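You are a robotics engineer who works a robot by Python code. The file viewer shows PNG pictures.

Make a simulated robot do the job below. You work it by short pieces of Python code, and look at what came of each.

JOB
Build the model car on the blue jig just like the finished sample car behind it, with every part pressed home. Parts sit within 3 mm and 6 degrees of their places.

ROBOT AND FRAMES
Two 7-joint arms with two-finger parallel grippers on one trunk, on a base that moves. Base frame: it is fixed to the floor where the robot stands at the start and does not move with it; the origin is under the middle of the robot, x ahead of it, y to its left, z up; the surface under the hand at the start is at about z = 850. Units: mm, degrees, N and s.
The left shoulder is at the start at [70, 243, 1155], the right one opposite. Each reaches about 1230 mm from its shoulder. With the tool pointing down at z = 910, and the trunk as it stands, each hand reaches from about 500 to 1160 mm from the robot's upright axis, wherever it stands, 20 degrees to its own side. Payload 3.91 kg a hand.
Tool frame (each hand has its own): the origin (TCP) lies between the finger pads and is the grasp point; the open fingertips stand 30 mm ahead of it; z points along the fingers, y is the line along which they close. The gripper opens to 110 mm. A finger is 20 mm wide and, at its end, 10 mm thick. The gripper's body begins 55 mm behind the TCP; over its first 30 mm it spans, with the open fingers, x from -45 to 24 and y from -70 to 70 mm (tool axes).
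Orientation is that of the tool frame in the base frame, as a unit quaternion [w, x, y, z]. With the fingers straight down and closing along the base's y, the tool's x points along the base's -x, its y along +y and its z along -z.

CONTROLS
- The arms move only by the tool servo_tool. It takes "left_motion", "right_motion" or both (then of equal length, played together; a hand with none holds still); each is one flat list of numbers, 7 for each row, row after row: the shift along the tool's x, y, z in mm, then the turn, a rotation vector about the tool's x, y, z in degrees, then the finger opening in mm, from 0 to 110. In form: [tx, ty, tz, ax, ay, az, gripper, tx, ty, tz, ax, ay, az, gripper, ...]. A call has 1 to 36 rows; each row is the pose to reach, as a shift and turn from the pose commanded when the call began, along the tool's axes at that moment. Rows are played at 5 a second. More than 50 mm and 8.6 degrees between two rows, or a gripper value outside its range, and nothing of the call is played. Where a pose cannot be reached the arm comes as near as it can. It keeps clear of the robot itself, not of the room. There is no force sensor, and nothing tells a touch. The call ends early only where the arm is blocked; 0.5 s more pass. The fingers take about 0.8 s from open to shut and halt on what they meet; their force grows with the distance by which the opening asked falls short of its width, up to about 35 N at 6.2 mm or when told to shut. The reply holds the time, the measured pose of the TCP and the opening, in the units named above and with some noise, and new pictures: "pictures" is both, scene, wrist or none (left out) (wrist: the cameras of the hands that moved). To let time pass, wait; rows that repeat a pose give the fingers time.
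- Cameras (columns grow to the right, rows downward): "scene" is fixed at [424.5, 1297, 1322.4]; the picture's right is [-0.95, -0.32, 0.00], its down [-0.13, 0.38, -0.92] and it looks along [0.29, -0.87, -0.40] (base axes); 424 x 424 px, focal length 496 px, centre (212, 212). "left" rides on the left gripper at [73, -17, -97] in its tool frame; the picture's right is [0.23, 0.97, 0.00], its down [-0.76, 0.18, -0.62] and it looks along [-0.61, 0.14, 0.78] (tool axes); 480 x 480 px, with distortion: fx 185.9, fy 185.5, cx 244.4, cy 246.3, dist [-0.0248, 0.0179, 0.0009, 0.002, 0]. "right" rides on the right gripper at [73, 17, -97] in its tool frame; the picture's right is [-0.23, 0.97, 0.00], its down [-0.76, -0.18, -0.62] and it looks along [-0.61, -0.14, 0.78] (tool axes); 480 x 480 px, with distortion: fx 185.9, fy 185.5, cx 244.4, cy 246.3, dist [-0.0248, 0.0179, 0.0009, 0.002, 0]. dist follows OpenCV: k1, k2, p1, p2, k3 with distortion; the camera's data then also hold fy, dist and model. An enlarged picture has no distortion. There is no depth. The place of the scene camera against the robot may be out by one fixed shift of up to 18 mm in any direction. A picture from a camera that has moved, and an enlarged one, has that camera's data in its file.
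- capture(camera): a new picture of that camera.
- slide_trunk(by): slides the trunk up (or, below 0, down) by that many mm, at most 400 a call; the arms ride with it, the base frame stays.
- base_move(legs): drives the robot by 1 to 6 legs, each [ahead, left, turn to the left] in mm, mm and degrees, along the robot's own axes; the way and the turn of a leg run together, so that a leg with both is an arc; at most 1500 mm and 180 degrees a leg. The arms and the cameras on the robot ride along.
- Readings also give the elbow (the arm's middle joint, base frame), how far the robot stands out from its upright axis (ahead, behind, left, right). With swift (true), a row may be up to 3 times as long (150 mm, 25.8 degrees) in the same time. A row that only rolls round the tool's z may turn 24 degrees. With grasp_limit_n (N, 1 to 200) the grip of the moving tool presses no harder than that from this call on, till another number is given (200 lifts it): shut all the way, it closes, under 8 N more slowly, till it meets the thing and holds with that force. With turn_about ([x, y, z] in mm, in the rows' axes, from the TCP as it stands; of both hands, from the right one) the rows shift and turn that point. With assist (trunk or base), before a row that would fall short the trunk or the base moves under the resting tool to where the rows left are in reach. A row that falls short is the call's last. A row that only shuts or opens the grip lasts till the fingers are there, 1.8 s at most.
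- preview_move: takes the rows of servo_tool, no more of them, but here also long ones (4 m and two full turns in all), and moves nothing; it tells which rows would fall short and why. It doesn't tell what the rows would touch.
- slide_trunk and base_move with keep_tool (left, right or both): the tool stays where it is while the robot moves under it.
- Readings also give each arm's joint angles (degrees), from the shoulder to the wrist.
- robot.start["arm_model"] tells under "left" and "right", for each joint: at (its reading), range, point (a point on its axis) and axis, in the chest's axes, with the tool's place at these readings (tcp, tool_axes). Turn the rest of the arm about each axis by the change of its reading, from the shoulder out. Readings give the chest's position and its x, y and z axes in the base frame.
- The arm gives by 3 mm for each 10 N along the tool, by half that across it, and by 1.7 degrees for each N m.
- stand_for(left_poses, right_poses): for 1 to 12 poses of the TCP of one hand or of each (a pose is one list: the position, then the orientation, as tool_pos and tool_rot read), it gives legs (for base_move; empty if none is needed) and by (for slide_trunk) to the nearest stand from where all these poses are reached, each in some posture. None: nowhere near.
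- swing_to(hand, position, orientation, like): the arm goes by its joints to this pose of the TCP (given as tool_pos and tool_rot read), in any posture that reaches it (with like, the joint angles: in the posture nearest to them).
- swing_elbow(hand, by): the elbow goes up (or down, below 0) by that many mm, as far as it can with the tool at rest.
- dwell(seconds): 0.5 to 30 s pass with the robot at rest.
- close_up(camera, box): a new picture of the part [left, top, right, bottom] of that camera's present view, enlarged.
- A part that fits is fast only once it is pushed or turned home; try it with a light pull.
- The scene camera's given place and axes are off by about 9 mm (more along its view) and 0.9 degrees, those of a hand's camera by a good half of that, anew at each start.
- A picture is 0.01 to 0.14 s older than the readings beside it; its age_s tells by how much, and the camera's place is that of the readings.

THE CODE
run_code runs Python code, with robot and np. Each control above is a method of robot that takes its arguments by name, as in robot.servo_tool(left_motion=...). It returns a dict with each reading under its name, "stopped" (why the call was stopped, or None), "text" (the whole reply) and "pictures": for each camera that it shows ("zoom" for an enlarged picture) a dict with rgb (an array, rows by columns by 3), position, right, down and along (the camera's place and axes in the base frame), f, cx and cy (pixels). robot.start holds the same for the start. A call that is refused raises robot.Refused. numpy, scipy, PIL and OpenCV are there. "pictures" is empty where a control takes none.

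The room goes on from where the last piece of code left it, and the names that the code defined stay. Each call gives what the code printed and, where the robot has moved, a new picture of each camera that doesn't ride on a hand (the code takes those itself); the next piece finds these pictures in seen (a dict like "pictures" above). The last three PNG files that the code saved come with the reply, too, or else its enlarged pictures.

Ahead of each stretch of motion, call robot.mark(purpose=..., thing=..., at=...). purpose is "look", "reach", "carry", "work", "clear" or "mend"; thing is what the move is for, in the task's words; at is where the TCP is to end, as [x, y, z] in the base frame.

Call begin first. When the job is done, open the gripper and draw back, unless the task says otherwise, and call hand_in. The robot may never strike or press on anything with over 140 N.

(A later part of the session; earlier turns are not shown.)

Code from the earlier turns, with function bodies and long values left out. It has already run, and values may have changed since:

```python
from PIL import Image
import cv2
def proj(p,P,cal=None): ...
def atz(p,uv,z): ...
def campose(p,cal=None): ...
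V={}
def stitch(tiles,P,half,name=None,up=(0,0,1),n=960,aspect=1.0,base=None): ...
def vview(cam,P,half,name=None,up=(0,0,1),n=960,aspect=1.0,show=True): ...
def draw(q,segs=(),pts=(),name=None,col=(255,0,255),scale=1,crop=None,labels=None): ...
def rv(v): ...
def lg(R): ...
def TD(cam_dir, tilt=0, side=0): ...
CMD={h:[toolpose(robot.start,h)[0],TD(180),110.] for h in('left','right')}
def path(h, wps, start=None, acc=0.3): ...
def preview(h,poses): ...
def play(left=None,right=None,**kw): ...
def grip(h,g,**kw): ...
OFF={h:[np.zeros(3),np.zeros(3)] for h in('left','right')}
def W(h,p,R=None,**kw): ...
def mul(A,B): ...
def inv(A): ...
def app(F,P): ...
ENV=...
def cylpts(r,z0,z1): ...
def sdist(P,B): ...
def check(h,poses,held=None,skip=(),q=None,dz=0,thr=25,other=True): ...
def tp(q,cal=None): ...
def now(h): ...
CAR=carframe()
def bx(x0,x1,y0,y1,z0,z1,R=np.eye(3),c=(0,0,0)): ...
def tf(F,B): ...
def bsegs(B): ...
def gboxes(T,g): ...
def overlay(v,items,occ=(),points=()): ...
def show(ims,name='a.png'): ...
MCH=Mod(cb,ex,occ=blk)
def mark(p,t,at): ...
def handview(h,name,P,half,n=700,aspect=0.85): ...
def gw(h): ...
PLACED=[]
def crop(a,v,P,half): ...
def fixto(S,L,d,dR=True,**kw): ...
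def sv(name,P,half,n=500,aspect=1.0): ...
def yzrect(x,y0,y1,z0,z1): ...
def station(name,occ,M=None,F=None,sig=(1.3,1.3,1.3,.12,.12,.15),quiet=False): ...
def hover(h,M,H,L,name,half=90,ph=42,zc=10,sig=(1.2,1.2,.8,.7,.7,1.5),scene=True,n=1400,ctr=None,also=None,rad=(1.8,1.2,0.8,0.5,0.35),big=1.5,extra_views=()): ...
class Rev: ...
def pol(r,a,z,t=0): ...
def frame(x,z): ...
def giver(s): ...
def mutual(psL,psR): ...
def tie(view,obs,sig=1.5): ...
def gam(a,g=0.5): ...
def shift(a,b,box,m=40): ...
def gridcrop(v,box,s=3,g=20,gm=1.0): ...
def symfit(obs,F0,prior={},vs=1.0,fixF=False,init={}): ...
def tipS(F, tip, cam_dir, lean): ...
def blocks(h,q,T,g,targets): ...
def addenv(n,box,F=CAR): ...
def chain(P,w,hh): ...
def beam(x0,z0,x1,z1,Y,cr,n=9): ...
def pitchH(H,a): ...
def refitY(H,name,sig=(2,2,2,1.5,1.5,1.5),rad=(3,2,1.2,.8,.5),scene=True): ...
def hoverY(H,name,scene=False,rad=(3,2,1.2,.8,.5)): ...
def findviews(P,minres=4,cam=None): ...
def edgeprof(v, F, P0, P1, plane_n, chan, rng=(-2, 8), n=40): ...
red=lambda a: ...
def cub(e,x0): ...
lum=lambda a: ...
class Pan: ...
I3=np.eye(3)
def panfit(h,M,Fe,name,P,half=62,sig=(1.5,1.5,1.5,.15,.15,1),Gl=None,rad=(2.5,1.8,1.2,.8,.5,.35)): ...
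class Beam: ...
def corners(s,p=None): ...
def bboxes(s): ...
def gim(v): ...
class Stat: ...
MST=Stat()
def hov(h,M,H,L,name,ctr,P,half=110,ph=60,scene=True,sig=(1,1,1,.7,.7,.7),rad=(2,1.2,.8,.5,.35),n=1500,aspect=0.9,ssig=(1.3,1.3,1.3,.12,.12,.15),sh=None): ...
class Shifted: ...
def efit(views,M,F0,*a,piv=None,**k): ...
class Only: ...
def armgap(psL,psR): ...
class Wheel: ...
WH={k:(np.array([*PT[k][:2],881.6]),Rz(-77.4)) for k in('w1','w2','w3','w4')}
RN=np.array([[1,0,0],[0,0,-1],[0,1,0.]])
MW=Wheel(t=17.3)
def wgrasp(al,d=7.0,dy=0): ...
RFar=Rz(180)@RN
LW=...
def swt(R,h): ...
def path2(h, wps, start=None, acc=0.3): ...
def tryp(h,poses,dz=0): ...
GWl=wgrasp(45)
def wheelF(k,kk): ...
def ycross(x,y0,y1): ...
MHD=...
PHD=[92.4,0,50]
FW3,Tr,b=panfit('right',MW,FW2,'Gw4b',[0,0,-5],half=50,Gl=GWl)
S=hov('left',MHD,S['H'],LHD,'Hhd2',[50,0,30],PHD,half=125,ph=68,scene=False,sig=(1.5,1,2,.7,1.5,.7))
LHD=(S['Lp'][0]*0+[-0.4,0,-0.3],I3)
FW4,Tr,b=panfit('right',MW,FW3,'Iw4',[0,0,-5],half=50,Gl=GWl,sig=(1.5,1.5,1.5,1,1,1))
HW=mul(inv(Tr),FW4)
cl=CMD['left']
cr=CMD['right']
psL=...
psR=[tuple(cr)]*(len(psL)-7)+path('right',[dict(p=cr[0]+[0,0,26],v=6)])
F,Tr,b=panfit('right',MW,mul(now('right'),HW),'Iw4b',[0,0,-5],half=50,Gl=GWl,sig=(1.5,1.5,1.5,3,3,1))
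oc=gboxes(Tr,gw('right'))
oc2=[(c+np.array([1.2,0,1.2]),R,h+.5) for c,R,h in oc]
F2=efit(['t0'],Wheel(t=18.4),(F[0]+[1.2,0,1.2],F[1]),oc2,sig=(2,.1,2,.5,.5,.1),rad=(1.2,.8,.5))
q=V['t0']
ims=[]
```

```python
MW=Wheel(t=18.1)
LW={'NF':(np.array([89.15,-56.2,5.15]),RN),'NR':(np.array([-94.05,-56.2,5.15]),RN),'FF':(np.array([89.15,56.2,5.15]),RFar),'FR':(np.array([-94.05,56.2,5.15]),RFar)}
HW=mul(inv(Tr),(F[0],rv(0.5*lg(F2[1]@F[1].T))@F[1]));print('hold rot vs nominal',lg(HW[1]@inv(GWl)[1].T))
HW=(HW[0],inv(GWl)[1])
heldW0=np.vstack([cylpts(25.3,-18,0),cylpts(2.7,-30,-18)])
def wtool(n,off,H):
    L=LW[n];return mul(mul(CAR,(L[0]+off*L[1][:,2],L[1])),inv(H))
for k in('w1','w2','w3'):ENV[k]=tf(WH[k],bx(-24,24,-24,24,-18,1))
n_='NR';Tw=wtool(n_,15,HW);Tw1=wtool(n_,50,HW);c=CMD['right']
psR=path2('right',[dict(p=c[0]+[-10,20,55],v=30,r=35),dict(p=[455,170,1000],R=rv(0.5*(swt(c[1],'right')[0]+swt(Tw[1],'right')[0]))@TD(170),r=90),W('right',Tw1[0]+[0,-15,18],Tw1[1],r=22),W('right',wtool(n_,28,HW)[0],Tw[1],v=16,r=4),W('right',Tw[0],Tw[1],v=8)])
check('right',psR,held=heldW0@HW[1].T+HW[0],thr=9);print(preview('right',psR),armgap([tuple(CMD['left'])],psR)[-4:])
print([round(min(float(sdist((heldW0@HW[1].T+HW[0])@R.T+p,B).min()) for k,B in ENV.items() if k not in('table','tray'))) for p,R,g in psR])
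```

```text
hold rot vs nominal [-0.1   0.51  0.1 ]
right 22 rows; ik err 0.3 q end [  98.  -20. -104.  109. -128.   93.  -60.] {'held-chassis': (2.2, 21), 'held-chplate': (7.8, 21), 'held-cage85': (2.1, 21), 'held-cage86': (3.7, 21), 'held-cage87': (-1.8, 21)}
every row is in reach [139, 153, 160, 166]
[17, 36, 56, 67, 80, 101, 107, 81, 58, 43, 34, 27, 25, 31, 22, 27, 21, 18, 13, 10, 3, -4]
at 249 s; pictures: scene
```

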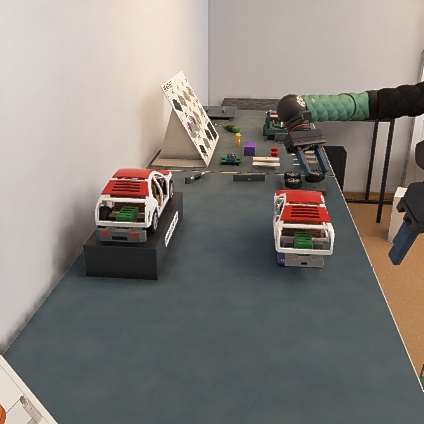

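```python
psR=path2('right',[dict(p=c[0]+[-10,20,55],v=30,r=35),dict(p=[440,170,1005],R=rv(0.5*(swt(c[1],'right')[0]+swt(Tw[1],'right')[0]))@TD(170),r=90),W('right',Tw1[0]+[-4,-15,18],Tw1[1],r=22),W('right',wtool(n_,28,HW)[0],Tw[1],v=16,r=4),W('right',Tw[0],Tw[1],v=8)])
mark('carry','near rear wheel',wtool(n_,0,HW)[0])
play(right=psR)
def whov(H,n,name,sig=(1,1,1,1.2,2,1.2),rad=(2,1.2,.8,.5,.35),useleft=True,usescene=True,Fp0=None):
    h='right';L=LW[n];T=now(h);Fp=mul(T,H) if Fp0 is None else Fp0;ctr=L[0]*[0.6,0.8,0]+[0,0,15]
    handview(h,name,app(CAR,ctr),115,n=1700,aspect=0.62)
    big=[(c,R,hh+2) for c,R,hh in MW.at(Fp)]
    station(name,gboxes(T,gw(h))+big,M=MST)
    T=tp(V[name]);Fp=mul(T,H) if Fp0 is None else Fp0;occ=gboxes(T,gw(h));vs=[name];Pw=app(Fp,[0,0,-10]);pl=[B for m,l in PLACED for B in m.at(mul(CAR,l))]
    sv(name+'s',Pw,42,n=640,aspect=1.0)
    if usescene:vs.append(name+'s')
    if useleft:
        vview('left',app(CAR,ctr),130,name+'l',n=1300,aspect=0.8,show=False);station(name+'l',occ+big,M=MST,sig=(1.3,1.3,1.3,.15,.15,.15));vs.append(name+'l')
    oc=occ+pl+MCH.at(CAR)+WOCC
    Fp=efit(vs,MW,Fp,oc,sig=sig,axes=CAR[1],rad=rad)
    Lp=mul(inv(CAR),Fp);e=Lp[0]-L[0];r=lg(Lp[1]@L[1].T)
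    print('WHEEL err',e,'rot',r,'peg tip',app(Lp,[0,0,-30])-app(L,[0,0,-30]),'| off',T[0]-CMD[h][0],'tool in part',mul(inv(Fp),T)[0])
    ims=[crop(gam(overlay(v,[(MW,Fp),(MST,CAR)],occ+(oc if 0 else [])),.7),v,Pw,50 if v==name else 45) for v in [name,name+'s']+([name+'l'] if useleft else [])]
    show([cv2.resize(i,None,fx=640/i.shape[0],fy=640/i.shape[0],interpolation=cv2.INTER_CUBIC) if i.shape[0]<500 else i for i in ims])
    return dict(e=e,r=r,H=mul(inv(T),Fp),T=T,Fp=Fp,Lp=Lp,c=(CMD[h][0].copy(),CMD[h][1].copy()))
# cage occluders without the coarse boxes that reach into the arches
WOCC=[B for B in MST.at(CAR)]
S=whov(HW,'NR','Hnr')
show([gam(overlay('Hnr',[(MST,CAR)],gboxes(S['T'],49)+MW.at(S['Fp'])),.7)],'b.png')
```

```text
right t 253.9 pos [432.7 398.3 921.8] d [-1.81 -2.11  2.1 ] drot [ 0.25  0.2  -0.08] grip 49.0 q [99.9, -19.2, -104.0, 111.0, -127.2, 93.1, -57.8] elb [563.6, -29.6, 1227.2]
efit d [-1.26 -0.39  1.15 -0.02 -0.03 -0.  ] sd [0.19 0.26 0.11 0.1  0.07 0.15] n [709] med [0.17]
efit d [-2.13  0.81  0.67  0.05 -0.05  0.04] sd [0.48 0.25 0.23 0.11 0.06 0.09] n [699] med [0.12]
efit d [-0.27 -0.9   0.3  -0.8   0.33 -0.13] sd [0.08 0.09 0.07 0.33 0.57 0.32] n [332, 49, 164] med [0.15, 0.13, 0.13]
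WHEEL err [ -0.44 -15.9   -0.01] rot [-0.93  0.56 -0.07] peg tip [ -0.41 -15.9   -0.49] | off [-1.48 -1.9   1.25] tool in part [ 0.1  14.18 21.2 ]
at 254 s; pictures: scene, b.png
```

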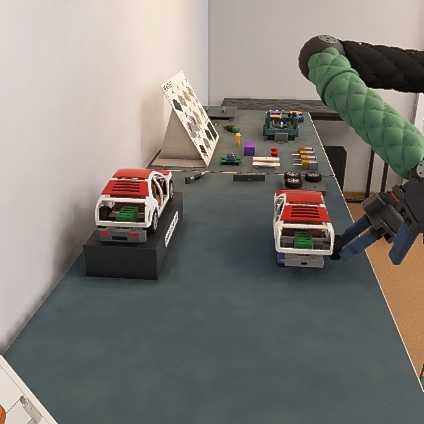

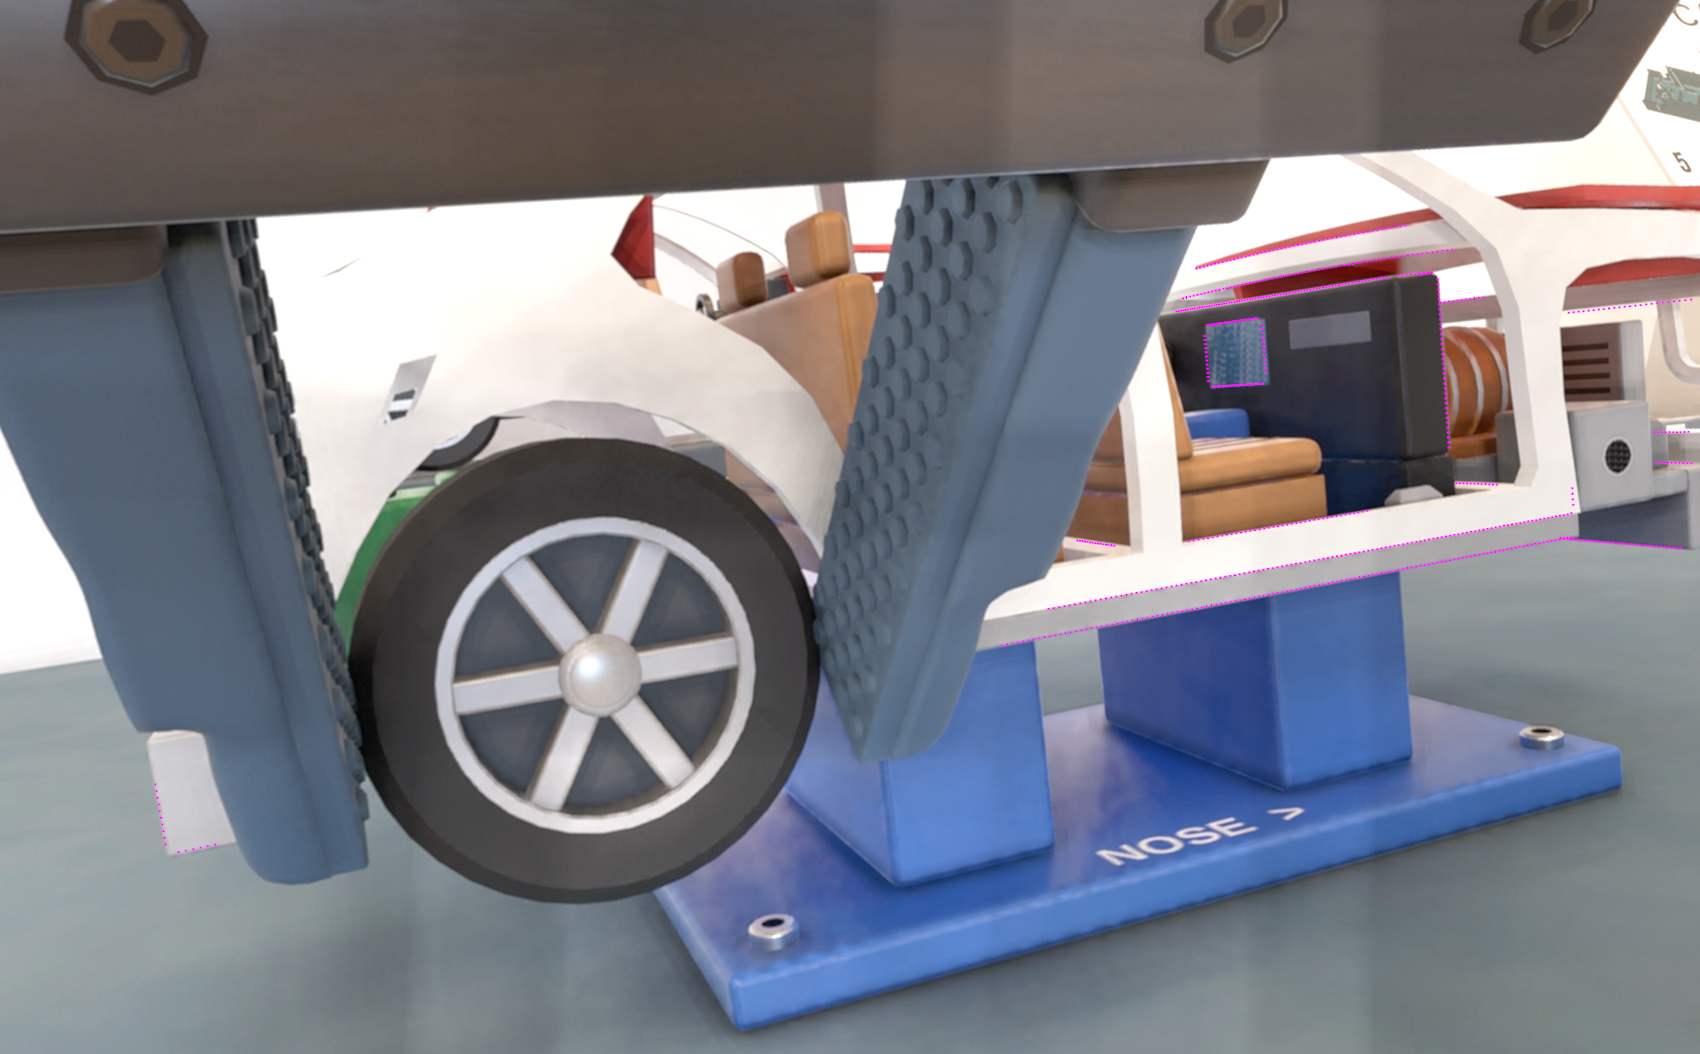

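```python
Fp=S['Fp'];Pw=app(Fp,[0,0,-18]);ims=[]
pg=[app(Fp,np.c_[2.7*np.cos(np.linspace(0,6.283,30)),2.7*np.sin(np.linspace(0,6.283,30)),np.full(30,z)]) for z in(-18.1,-29)]
hl=app(CAR,np.c_[-94.05+3.05*np.cos(np.linspace(0,6.283,30)),np.full(30,-38.2),5.15+3.05*np.sin(np.linspace(0,6.283,30))])
for v in('Hnrs','Hnrl'):
    q=stitch(V[v]['tiles'],Pw,38,'t0',n=800,aspect=1.0);a=gam(overlay('t0',[(MW,Fp)],gboxes(S['T'],49)),.7);ims.append(draw(dict(q,rgb=a),pg+[(hl,(0,255,0))]))
show(ims,'c.png')
```

```text
at 254 s; pictures: c.png
```

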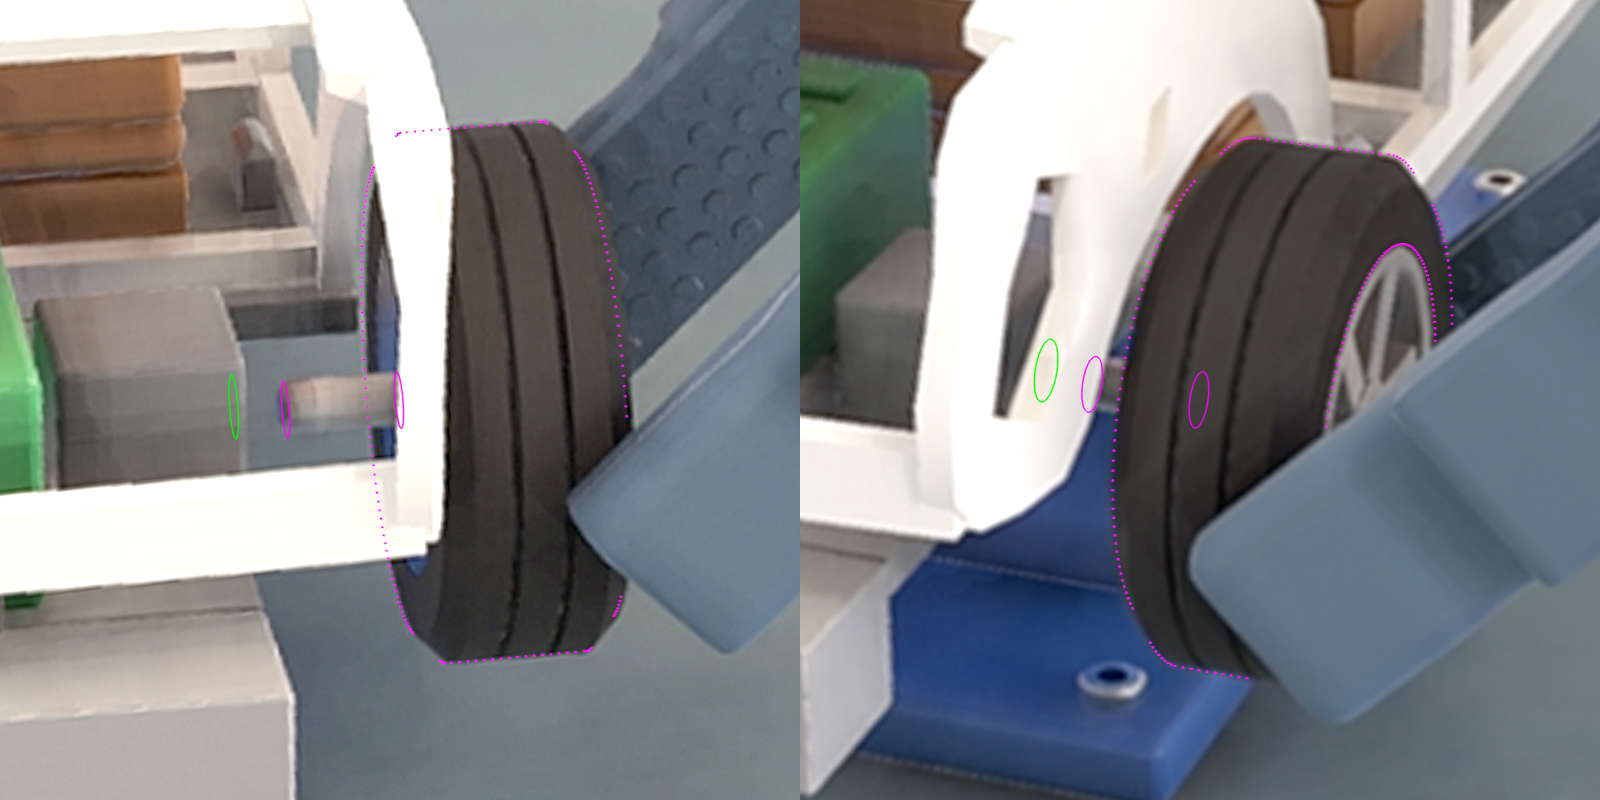

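```python
def wins(S,n,off,frac=0.6,first=1.8,dxz=(0,0)):
    L=LW[n];ax=L[1][:,2];L2=(L[0],rv((1-frac)*S['r']*[1,0,1]+S['r']*[0,1,0])@L[1]);s0=S['e']@ax
    # keep the peg tip, not the face, on the hole's axis
    d=app(L,[0,0,-26])-app(L2,[0,0,-26]);d=d-ax*(d@ax)+[dxz[0],0,dxz[1]]
    w=[fixto(S,L2,d+ax*(s0-first),v=1.6,r=0.5),fixto(S,L2,d+ax*off,v=2.5)]
    return path('right',w)
mark('carry','near rear wheel',wtool('NR',6,HW)[0])
play(right=wins(S,'NR',6.0))
S0=S
S=whov(S['H'],'NR','Hnr2',sig=(1,2,1,2,2,2))
```

```text
right t 255.5 pos [443.2 399.8 920.5] d [-0.93 -2.31  0.83] drot [-0.31  0.08 -0.08] grip 49.0 q [100.2, -19.1, -104.4, 110.2, -127.4, 92.6, -58.6] elb [564.5, -32.0, 1226.9]
efit d [-1.61 -0.69  0.43 -0.01 -0.07  0.01] sd [0.13 0.22 0.11 0.11 0.06 0.15] n [758] med [0.15]
efit d [-2.18  0.75  0.71  0.05 -0.05  0.04] sd [0.45 0.24 0.22 0.1  0.06 0.09] n [643] med [0.11]
efit d [-0.11 -0.05 -0.05  0.16  0.04 -0.93] sd [0.07 0.07 0.07 0.31 0.57 0.25] n [307, 64, 126] med [0.15, 0.12, 0.15]
WHEEL err [ 0.15 -6.26 -0.04] rot [-0.27  0.11 -0.97] peg tip [ 0.66 -6.27 -0.18] | off [-1.65 -2.09  1.11] tool in part [ 0.54 14.29 21.11]
at 255 s; pictures: scene
```

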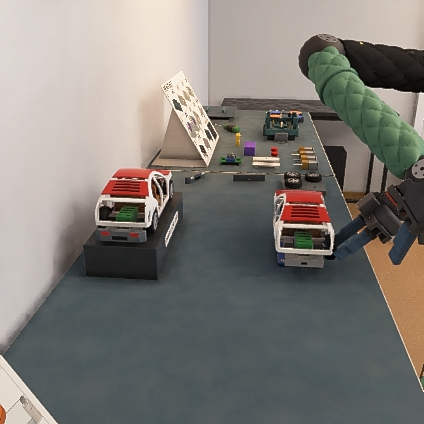

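```python
def show(ims,name='a.png'):
    H=max(i.shape[0] for i in ims);a=np.hstack([np.pad(i,((0,H-i.shape[0]),(0,0),(0,0))) for i in ims])
    if a.shape[1]>2000:a=cv2.resize(a,(2000,int(a.shape[0]*2000/a.shape[1])),interpolation=cv2.INTER_AREA)
    Image.fromarray(a).save(name)
S=whov(S['H'],'NR','Hnr2',sig=(1,2,1,2,2,2))
```

```text
efit d [-1.62 -0.66  0.42 -0.02 -0.07  0.02] sd [0.13 0.23 0.1  0.1  0.06 0.15] n [778] med [0.13]
efit d [-2.37  0.75  0.86  0.06 -0.05  0.04] sd [0.46 0.25 0.22 0.11 0.06 0.09] n [647] med [0.12]
efit d [ 0.01 -0.01 -0.    0.03  0.    0.1 ] sd [0.07 0.07 0.07 0.3  0.59 0.25] n [314, 65, 130] med [0.15, 0.1, 0.16]
WHEEL err [ 0.17 -6.29 -0.03] rot [-0.24  0.11 -0.87] peg tip [ 0.63 -6.29 -0.16] | off [-1.67 -2.1   1.12] tool in part [ 0.49 14.31 21.1 ]
at 255 s; pictures: a.png
```

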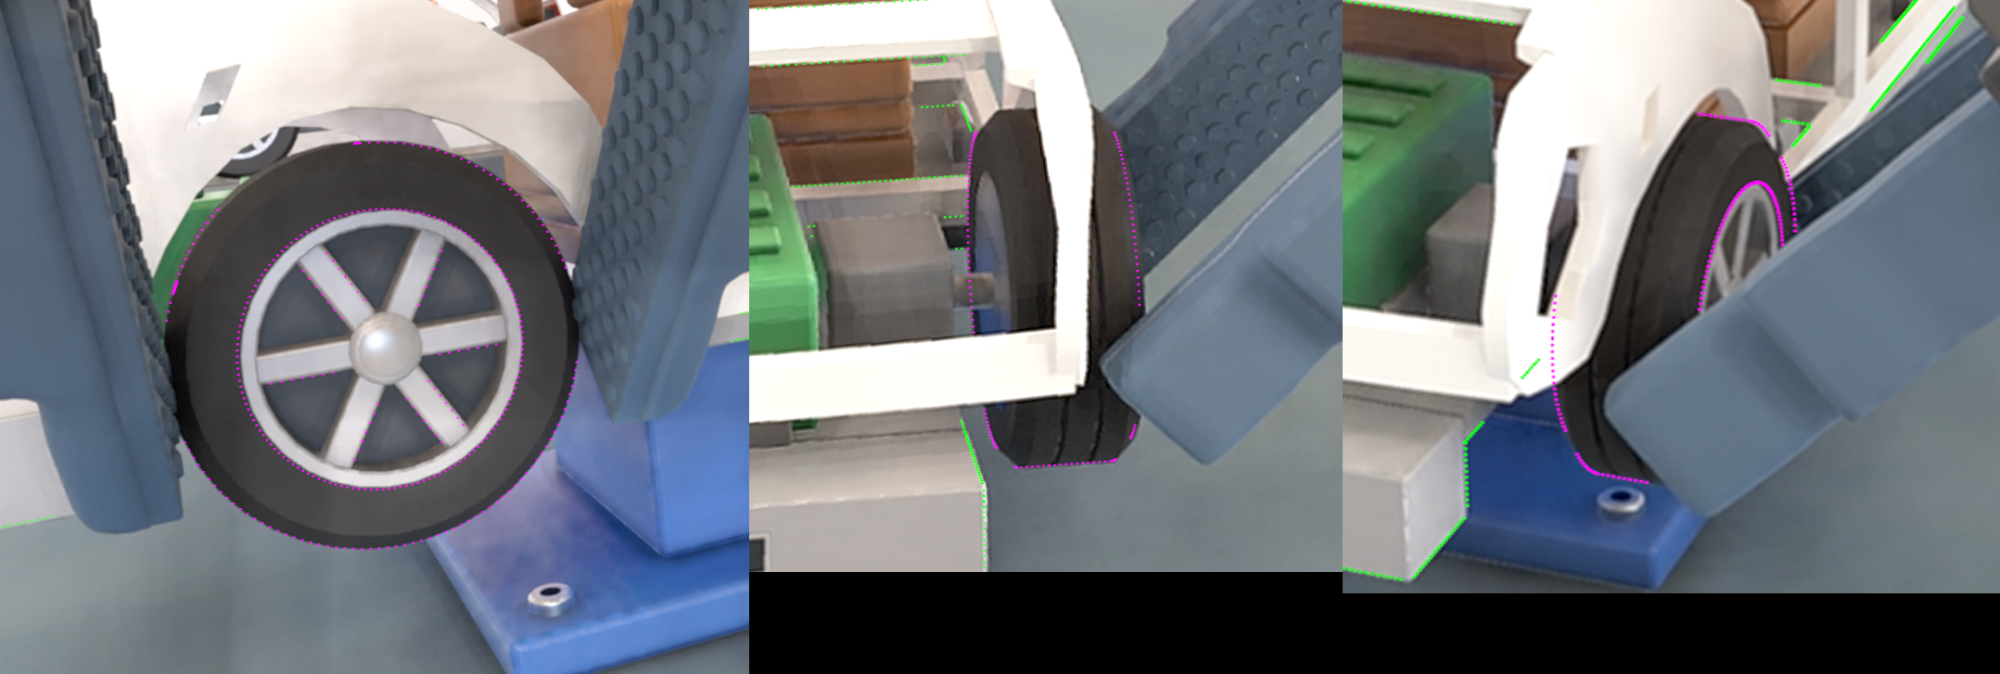

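```python
mark('clear','near rear wheel',CMD['right'][0]+OFF['right'][0])
grip('right',55)
S1=whov(S['H'],'NR','Hnr3',sig=(1,2,1.5,4,4,2),rad=(3,2,1.2,.8,.5,.35))
```

```text
right t 256.1 pos [443.7 400.2 920.7] d [-0.43 -1.91  1.03] drot [-0.32  0.18 -0.08] grip 55.1 q [99.7, -19.0, -104.2, 110.1, -127.6, 93.0, -59.0] elb [563.1, -33.0, 1223.8]
efit d [-1.6  -0.78  0.43 -0.   -0.07  0.01] sd [0.15 0.24 0.11 0.11 0.07 0.15] n [741] med [0.13]
efit d [-2.41  0.64  0.84  0.08 -0.04  0.03] sd [0.45 0.25 0.21 0.1  0.06 0.09] n [614] med [0.12]
efit d [ 0.14 -0.56 -4.66  9.94  0.5   0.57] sd [0.08 0.07 0.08 0.33 1.06 0.24] n [359, 88, 54] med [0.13, 0.06, 0.17]
WHEEL err [ 0.01 -6.31 -4.59] rot [ 9.6   0.65 -0.29] peg tip [ 0.19 -6.73  0.41] | off [-1.19 -1.67  1.26] tool in part [-0.09 22.24 16.99]
at 256 s; pictures: scene, a.png
```

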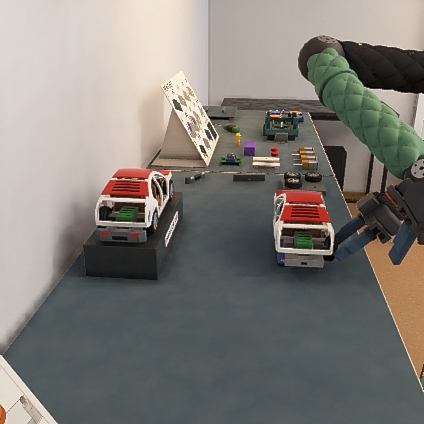

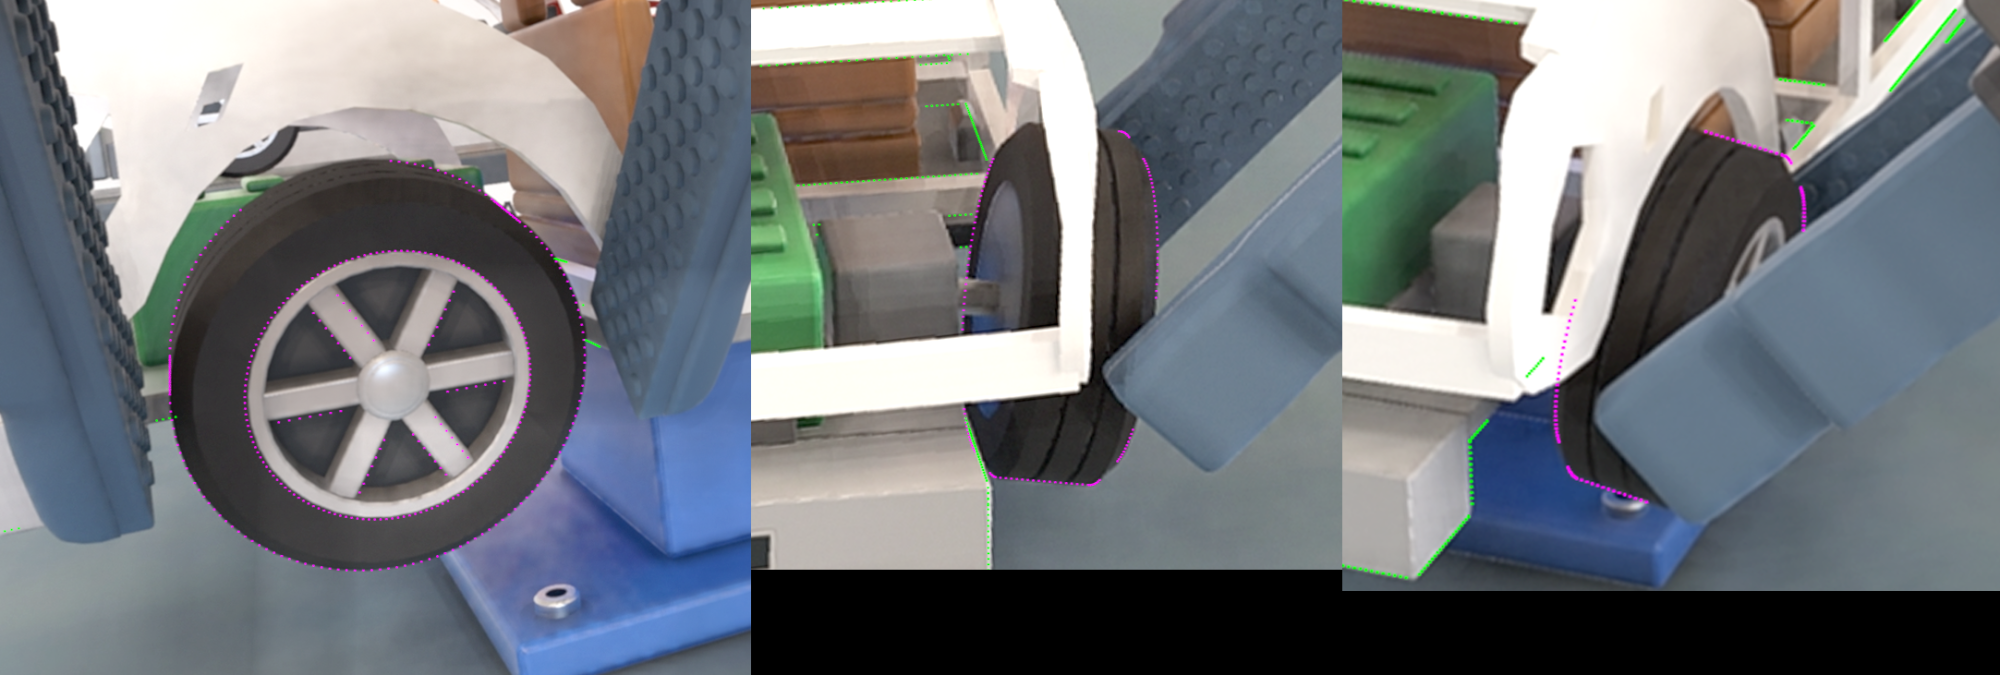

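```python
def corner(T):return app(inv(CAR),T[0]+30*T[1][:,2]-10*T[1][:,0])
def wpush(S1,n,over=4.7,pre=True):
    L=LW[n];ax=L[1][:,2];k=corner(S1['T']);c=S1['c'];f=S1['Lp'][0];s=(f-L[0])@ax;dz=f[2]-L[0][2]
    def row(off,z,g):
        t=L[0]+ax*off+[0,0,z];return (c[0]+CAR[1]@(t-k),c[1],g)
    k0=(k-L[0])@ax
    ps=[row(k0+5,0,55),row(s+4,dz/2,55),row(s+4.5,dz,42),row(s+4.5,dz,30),row(s+2.2,dz,30),row(s+0.2,dz,30),row(s-1.0,dz/2,30),row(s-2.3,0,30),row((s-2.3)/2,0,30),row(0,0,30),row(-over/2,-over/6,30),row(-over,-over/3,30),row(-over,-over/3,30)]
    return ps,row
print(corner(S1['T']))
ps,rowW=wpush(S1,'NR')
mark('work','near rear wheel',rowW(0,0,30)[0]+OFF['right'][0])
play(right=ps)
S2=whov(None,'NR','Hnr4',sig=(1,4,1.5,4,4,2),rad=(3,2,1.2,.8,.5,.35),Fp0=mul(CAR,LW['NR']));print(corner(S2['T']))
```

```text
[-93.97 -54.62   5.64]
right t 259.1 pos [442.6 399.5 920.9] d [-4.56 -3.37  3.29] drot [-0.04  0.11  0.16] grip 30.2 q [99.7, -19.0, -104.4, 110.2, -127.7, 92.6, -58.7] elb [564.2, -35.4, 1225.4]
efit d [ 0.38  0.03  0.14 -0.02  0.02  0.  ] sd [0.13 0.23 0.1  0.1  0.05 0.14] n [903] med [0.12]
efit d [-2.28 -0.59  1.44  0.02 -0.03 -0.02] sd [0.5  0.25 0.23 0.11 0.06 0.09] n [690] med [0.13]
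efit d [ 0.04 -0.03  0.1  -0.73  3.72  0.63] sd [0.09 0.09 0.07 0.38 0.47 0.26] n [209, 53, 160] med [0.12, 0.15, 0.17]
WHEEL err [ 0.04 -0.03  0.1 ] rot [-0.73  3.72  0.63] peg tip [-0.3  -0.03 -0.28] | off [-5.35 -2.58  2.18] tool in part [-1.24 12.86 28.05]
[-94.09 -55.75   4.53]
at 259 s; pictures: scene, a.png
```

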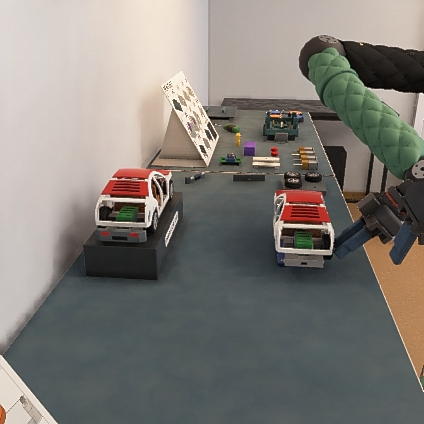

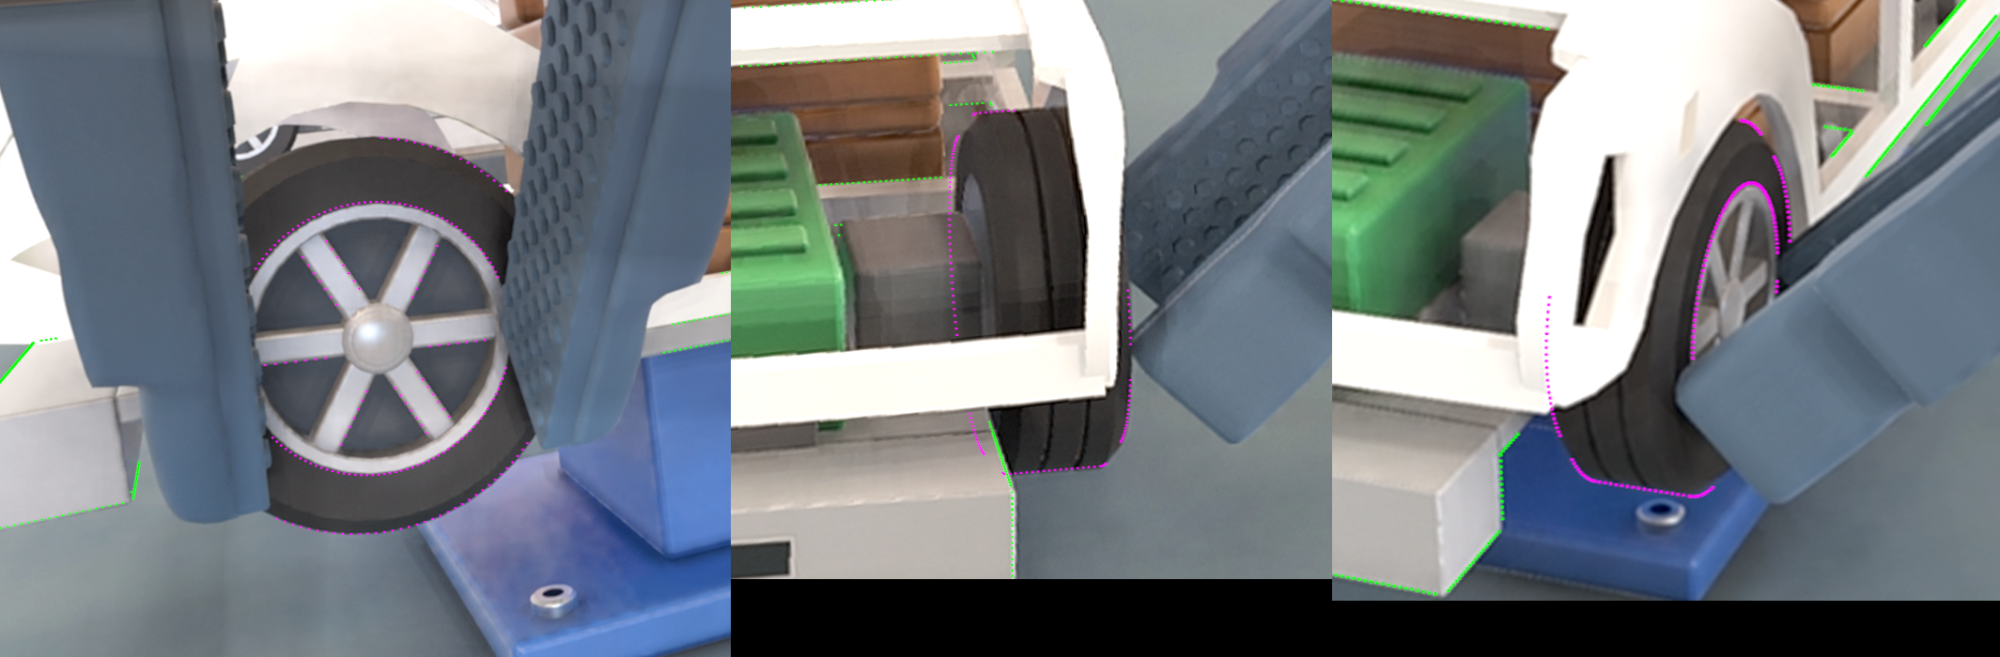

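```python
PLACED.append((MW,LW['NR']));ENV['wNR']=tf(mul(CAR,LW['NR']),bx(-23,23,-23,23,-18,0))
FW=wheelF('w2',5);GW=mul(FW,GWl);c=CMD['right'];Yc=CAR[1][:,1]
ENV.pop('w2')
psR=path2('right',[dict(p=c[0]-Yc*9+[0,0,2],v=5,r=2),dict(p=c[0]-Yc*45+[0,0,25],v=25,r=25,g=36),dict(p=[455,130,1015],R=rv(0.5*(swt(c[1],'right')[0]+swt(GW[1],'right')[0]))@TD(165),g=50,r=100),W('right',GW[0]-55*GW[1][:,2]+[0,0,25],GW[1],g=58,r=30),W('right',GW[0]-24*GW[1][:,2],GW[1],g=58,v=22)])
check('right',psR,thr=14);print(preview('right',psR))
mark('reach','second wheel',GW[0])
play(right=psR)
def wcheck(n,name='t0'):
    Fp=mul(CAR,LW[n]);sv(name,app(Fp,[0,0,-9]),45,n=700,aspect=1.0);pl=[B for m,l in PLACED if l is not LW[n] for B in m.at(mul(CAR,l))]
    efit([name],MW,Fp,pl+MCH.at(CAR)+MST.at(CAR),sig=(.01,2,2,3,.01,1),axes=CAR[1],rad=(2,1.2,.8,.5));return gam(overlay(name,[(MW,Fp)],pl+MCH.at(CAR)),.7)
a=wcheck('NR')
FW2,Tr,b=panfit('right',MW,FW,'Gw2',[0,0,-5],half=60,Gl=GWl,sig=(2,2,2,.1,.1,2),rad=(3,2,1.2,.8,.5,.35))
show([a,gam(b,.7)])
```

```text
right 23 rows; ik err 0.2 q end [ 70.  54. -77. 114. -58.  81. -78.] {'fing-chplate': (6.3, 0), 'fing-cage85': (3.4, 0), 'fing-cage89': (10.8, 0), 'fing-cage93': (9.2, 0), 'fing-w1': (9.0, 22), 'fing-wNR': (0.1, 0)}
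every row is in reach
right t 264.1 pos [ 596.9 -151.7  921. ] d [-0.46 -1.36  2.38] drot [ 0.07  0.08 -0.  ] grip 57.1 q [68.7, 54.4, -74.1, 115.4, -58.4, 81.2, -75.9] elb [393.9, -662.0, 1032.3]
efit d [ 0.    0.53 -0.39  0.65  0.   -2.59] sd [0.01 0.1  0.14 0.65 0.01 0.26] n [70] med [0.07]
efit d [ 1.18  0.51 -0.44  0.01 -0.    0.03] sd [0.1  0.15 0.44 0.1  0.1  0.7 ] n [347] med [0.12]
right tool - grasp (tool axes) [  1.31  -0.18 -24.02] rot [0.14 0.02 0.03]
at 264 s; pictures: scene, a.png
```

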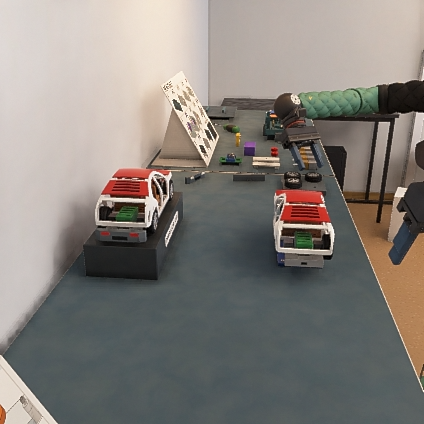

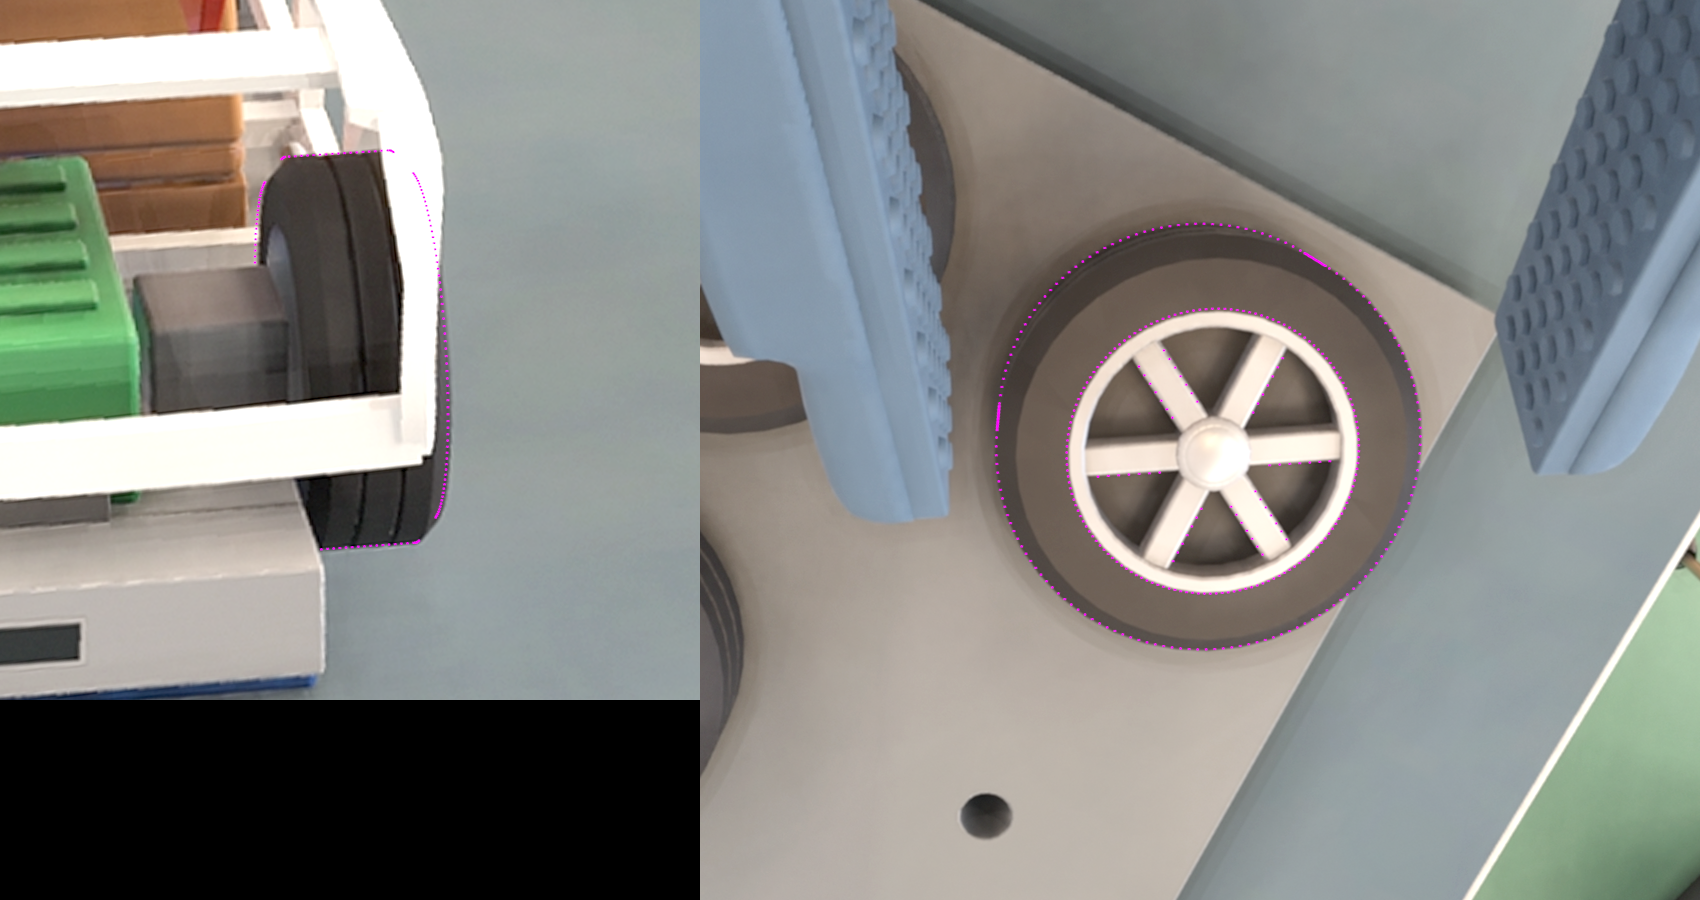

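```python
def wpick(FW2,Tr,name,d=6.0):
    Gl=wgrasp(45,d);G2=mul(FW2,Gl);cr=CMD['right'];pr_=cr[0]+G2[0]-Tr[0]
    mark('reach',name,G2[0])
    play(right=path('right',[dict(p=pr_-11*G2[1][:,2],R=G2[1]@Tr[1].T@cr[1],g=57,v=16,r=5),dict(p=pr_,v=7)]))
    F3,T,b=panfit('right',MW,FW2,'t0',[0,0,-5],half=50,Gl=Gl,sig=(1.5,1.5,1.5,.1,.1,1))
    k=app(inv(F3),T[0]+30*T[1][:,2]-10*T[1][:,0]);print('corner in wheel',k)
    c=CMD['right'];dd=F3[1]@(np.array([0,0,-d])-k);dd=dd if np.linalg.norm(dd)>0.7 else dd*0
    play(right=[(c[0]+dd,c[1],0)])
    F4,T,b=panfit('right',MW,F3,'t1',[0,0,-5],half=50,Gl=Gl,sig=(1.5,1.5,1.5,.3,.3,1))
    print('corner in wheel',app(inv(F4),T[0]+30*T[1][:,2]-10*T[1][:,0]));show([gam(b,.7)]);return mul(inv(T),F4)
HW=wpick(FW2,Tr,'second wheel',d=5.7)
n_='NF';Tw=wtool(n_,15,HW);Tw1=wtool(n_,50,HW);c=CMD['right']
psR=path2('right',[dict(p=c[0]+[0,0,18],v=6,r=4),dict(p=c[0]+[-10,10,75],v=30,r=35),dict(p=[480,50,1000],R=rv(0.55*swt(Tw[1],'right')[0]+0.45*swt(c[1],'right')[0])@TD(170),r=70),W('right',Tw1[0]+[-4,-15,18],Tw1[1],r=22),W('right',wtool(n_,28,HW)[0],Tw[1],v=16,r=4),W('right',Tw[0],Tw[1],v=8)])
hw=heldW0@HW[1].T+HW[0];check('right',psR,held=hw,thr=9);print(preview('right',psR))
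print([round(min(float(sdist(hw@R.T+p,B).min()) for k,B in ENV.items() if k not in('table','tray'))) for p,R,g in psR])
```

```text
right t 265.1 pos [ 584.7 -140.1  902.6] d [-1.92 -1.69  0.59] drot [0.03 0.24 0.13] grip 57.1 q [67.4, 53.8, -74.8, 116.5, -60.1, 79.5, -75.2] elb [396.2, -658.8, 1023.8]
efit d [-0.97 -1.83  0.42 -0.   -0.    0.05] sd [0.11 0.13 0.44 0.1  0.1  0.59] n [347] med [0.15]
right tool - grasp (tool axes) [-0.04  0.27  0.25] rot [0.18 0.03 0.03]
corner in wheel [-0.17 -0.17 -5.89]
right t 266.3 pos [ 584.8 -140.3  902.8] d [-1.82 -1.89  0.79] drot [-0.13  0.03  0.27] grip 48.9 q [67.4, 53.8, -74.7, 116.6, -60.3, 79.5, -75.2] elb [396.2, -658.8, 1023.8]
efit d [-0.43  0.8   0.07 -0.03 -0.01 -0.06] sd [0.1  0.11 0.44 0.29 0.29 0.6 ] n [331] med [0.13]
right tool - grasp (tool axes) [-0.18  0.1  -0.38] rot [ 0.07 -0.13 -0.15]
corner in wheel [-0.09  0.46 -5.6 ]
right 25 rows; ik err 0.2 q end [  92.    1. -104.  128. -137.   98.  -64.] {'held-table': (6.3, 0), 'held-tray': (-5.9, 0), 'held-chassis': (2.2, 24), 'held-chplate': (3.1, 24), 'held-cage78': (8.2, 24), 'held-cage79': (5.5, 24), 'held-cage80': (5.3, 24), 'held-cage81': (6.3, 24), 'held-cage84': (2.8, 24), 'held-cage91': (5.2, 24), 'held-cage93': (3.5, 24), 'held-cage94': (8.7, 24)}
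every row is in reach
[11, 11, 11, 13, 33, 53, 60, 63, 66, 72, 84, 100, 117, 119, 97, 75, 53, 38, 28, 26, 23, 20, 10, 2, 0]
at 266 s; pictures: scene, a.png
```

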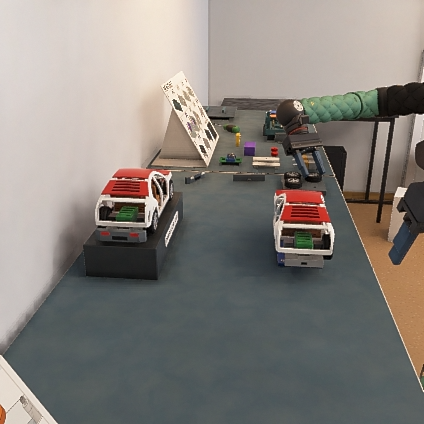

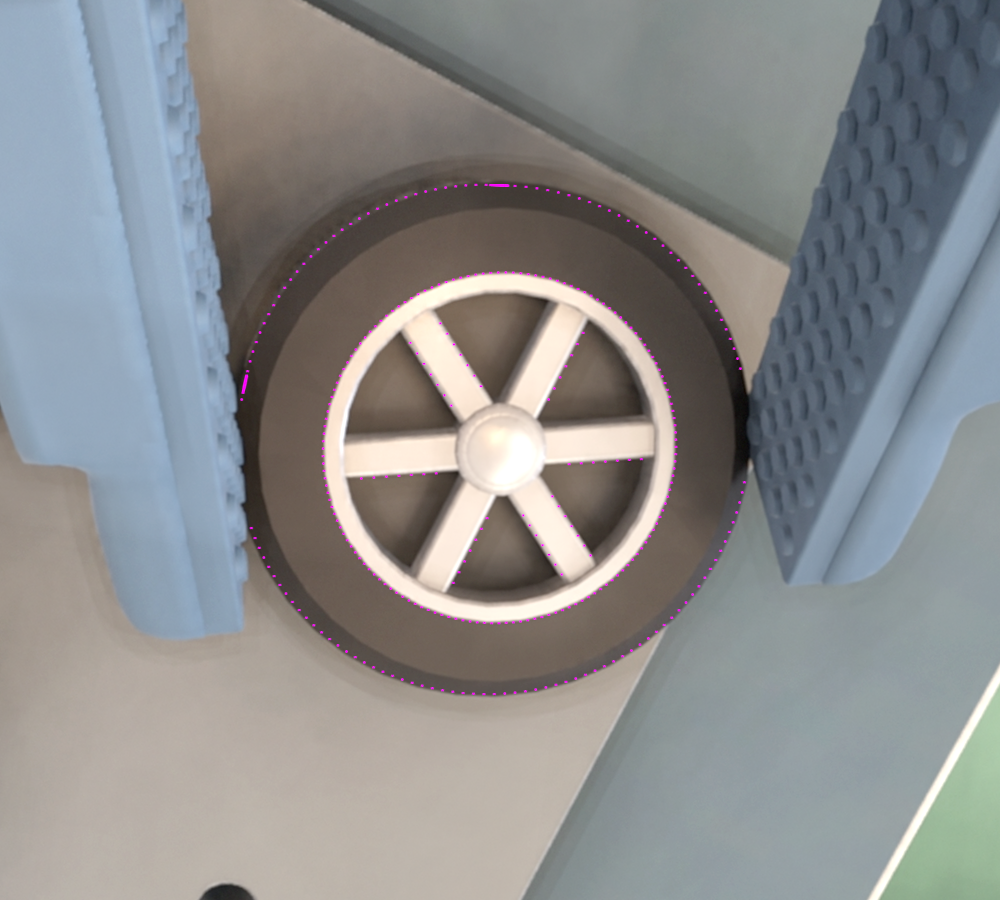

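```python
import inspect
mark('carry','near front wheel',wtool('NF',0,HW)[0]); play(right=psR); S=whov(HW,'NF','Hnf'); print(corner(S['T']), app(inv(S['Fp']),S['T'][0]+30*S['T'][1][:,2]-10*S['T'][1][:,0]))
```

```text
right t 271.7 pos [472.2 219.7 920.6] d [-1.54 -1.72  1.13] drot [ 0.03  0.18 -0.15] grip 48.9 q [96.1, 0.5, -105.4, 129.6, -135.0, 96.5, -60.0] elb [606.4, -210.9, 1194.7]
efit d [ 0.74 -1.41  1.36  0.04  0.04  0.01] sd [0.53 0.68 0.14 0.11 0.06 0.15] n [428] med [0.06]
efit d [ 0.54 -0.96  1.22  0.01 -0.07 -0.06] sd [1.03 0.3  0.38 0.13 0.06 0.11] n [572] med [0.09]
efit d [-0.17 -0.7   0.08  0.2   0.2   0.49] sd [0.08 0.1  0.07 0.36 0.68 0.29] n [334, 34, 105] med [0.16, 0.17, 0.1]
WHEEL err [ -0.4  -15.87  -0.5 ] rot [0.03 0.21 0.35] peg tip [ -0.58 -15.87  -0.49] | off [-1.68 -1.76  0.98] tool in part [-0.17 14.54 21.97]
[ 88.85 -65.77   5.01] [ 0.13  0.36 -6.3 ]
at 272 s; pictures: scene, a.png
```

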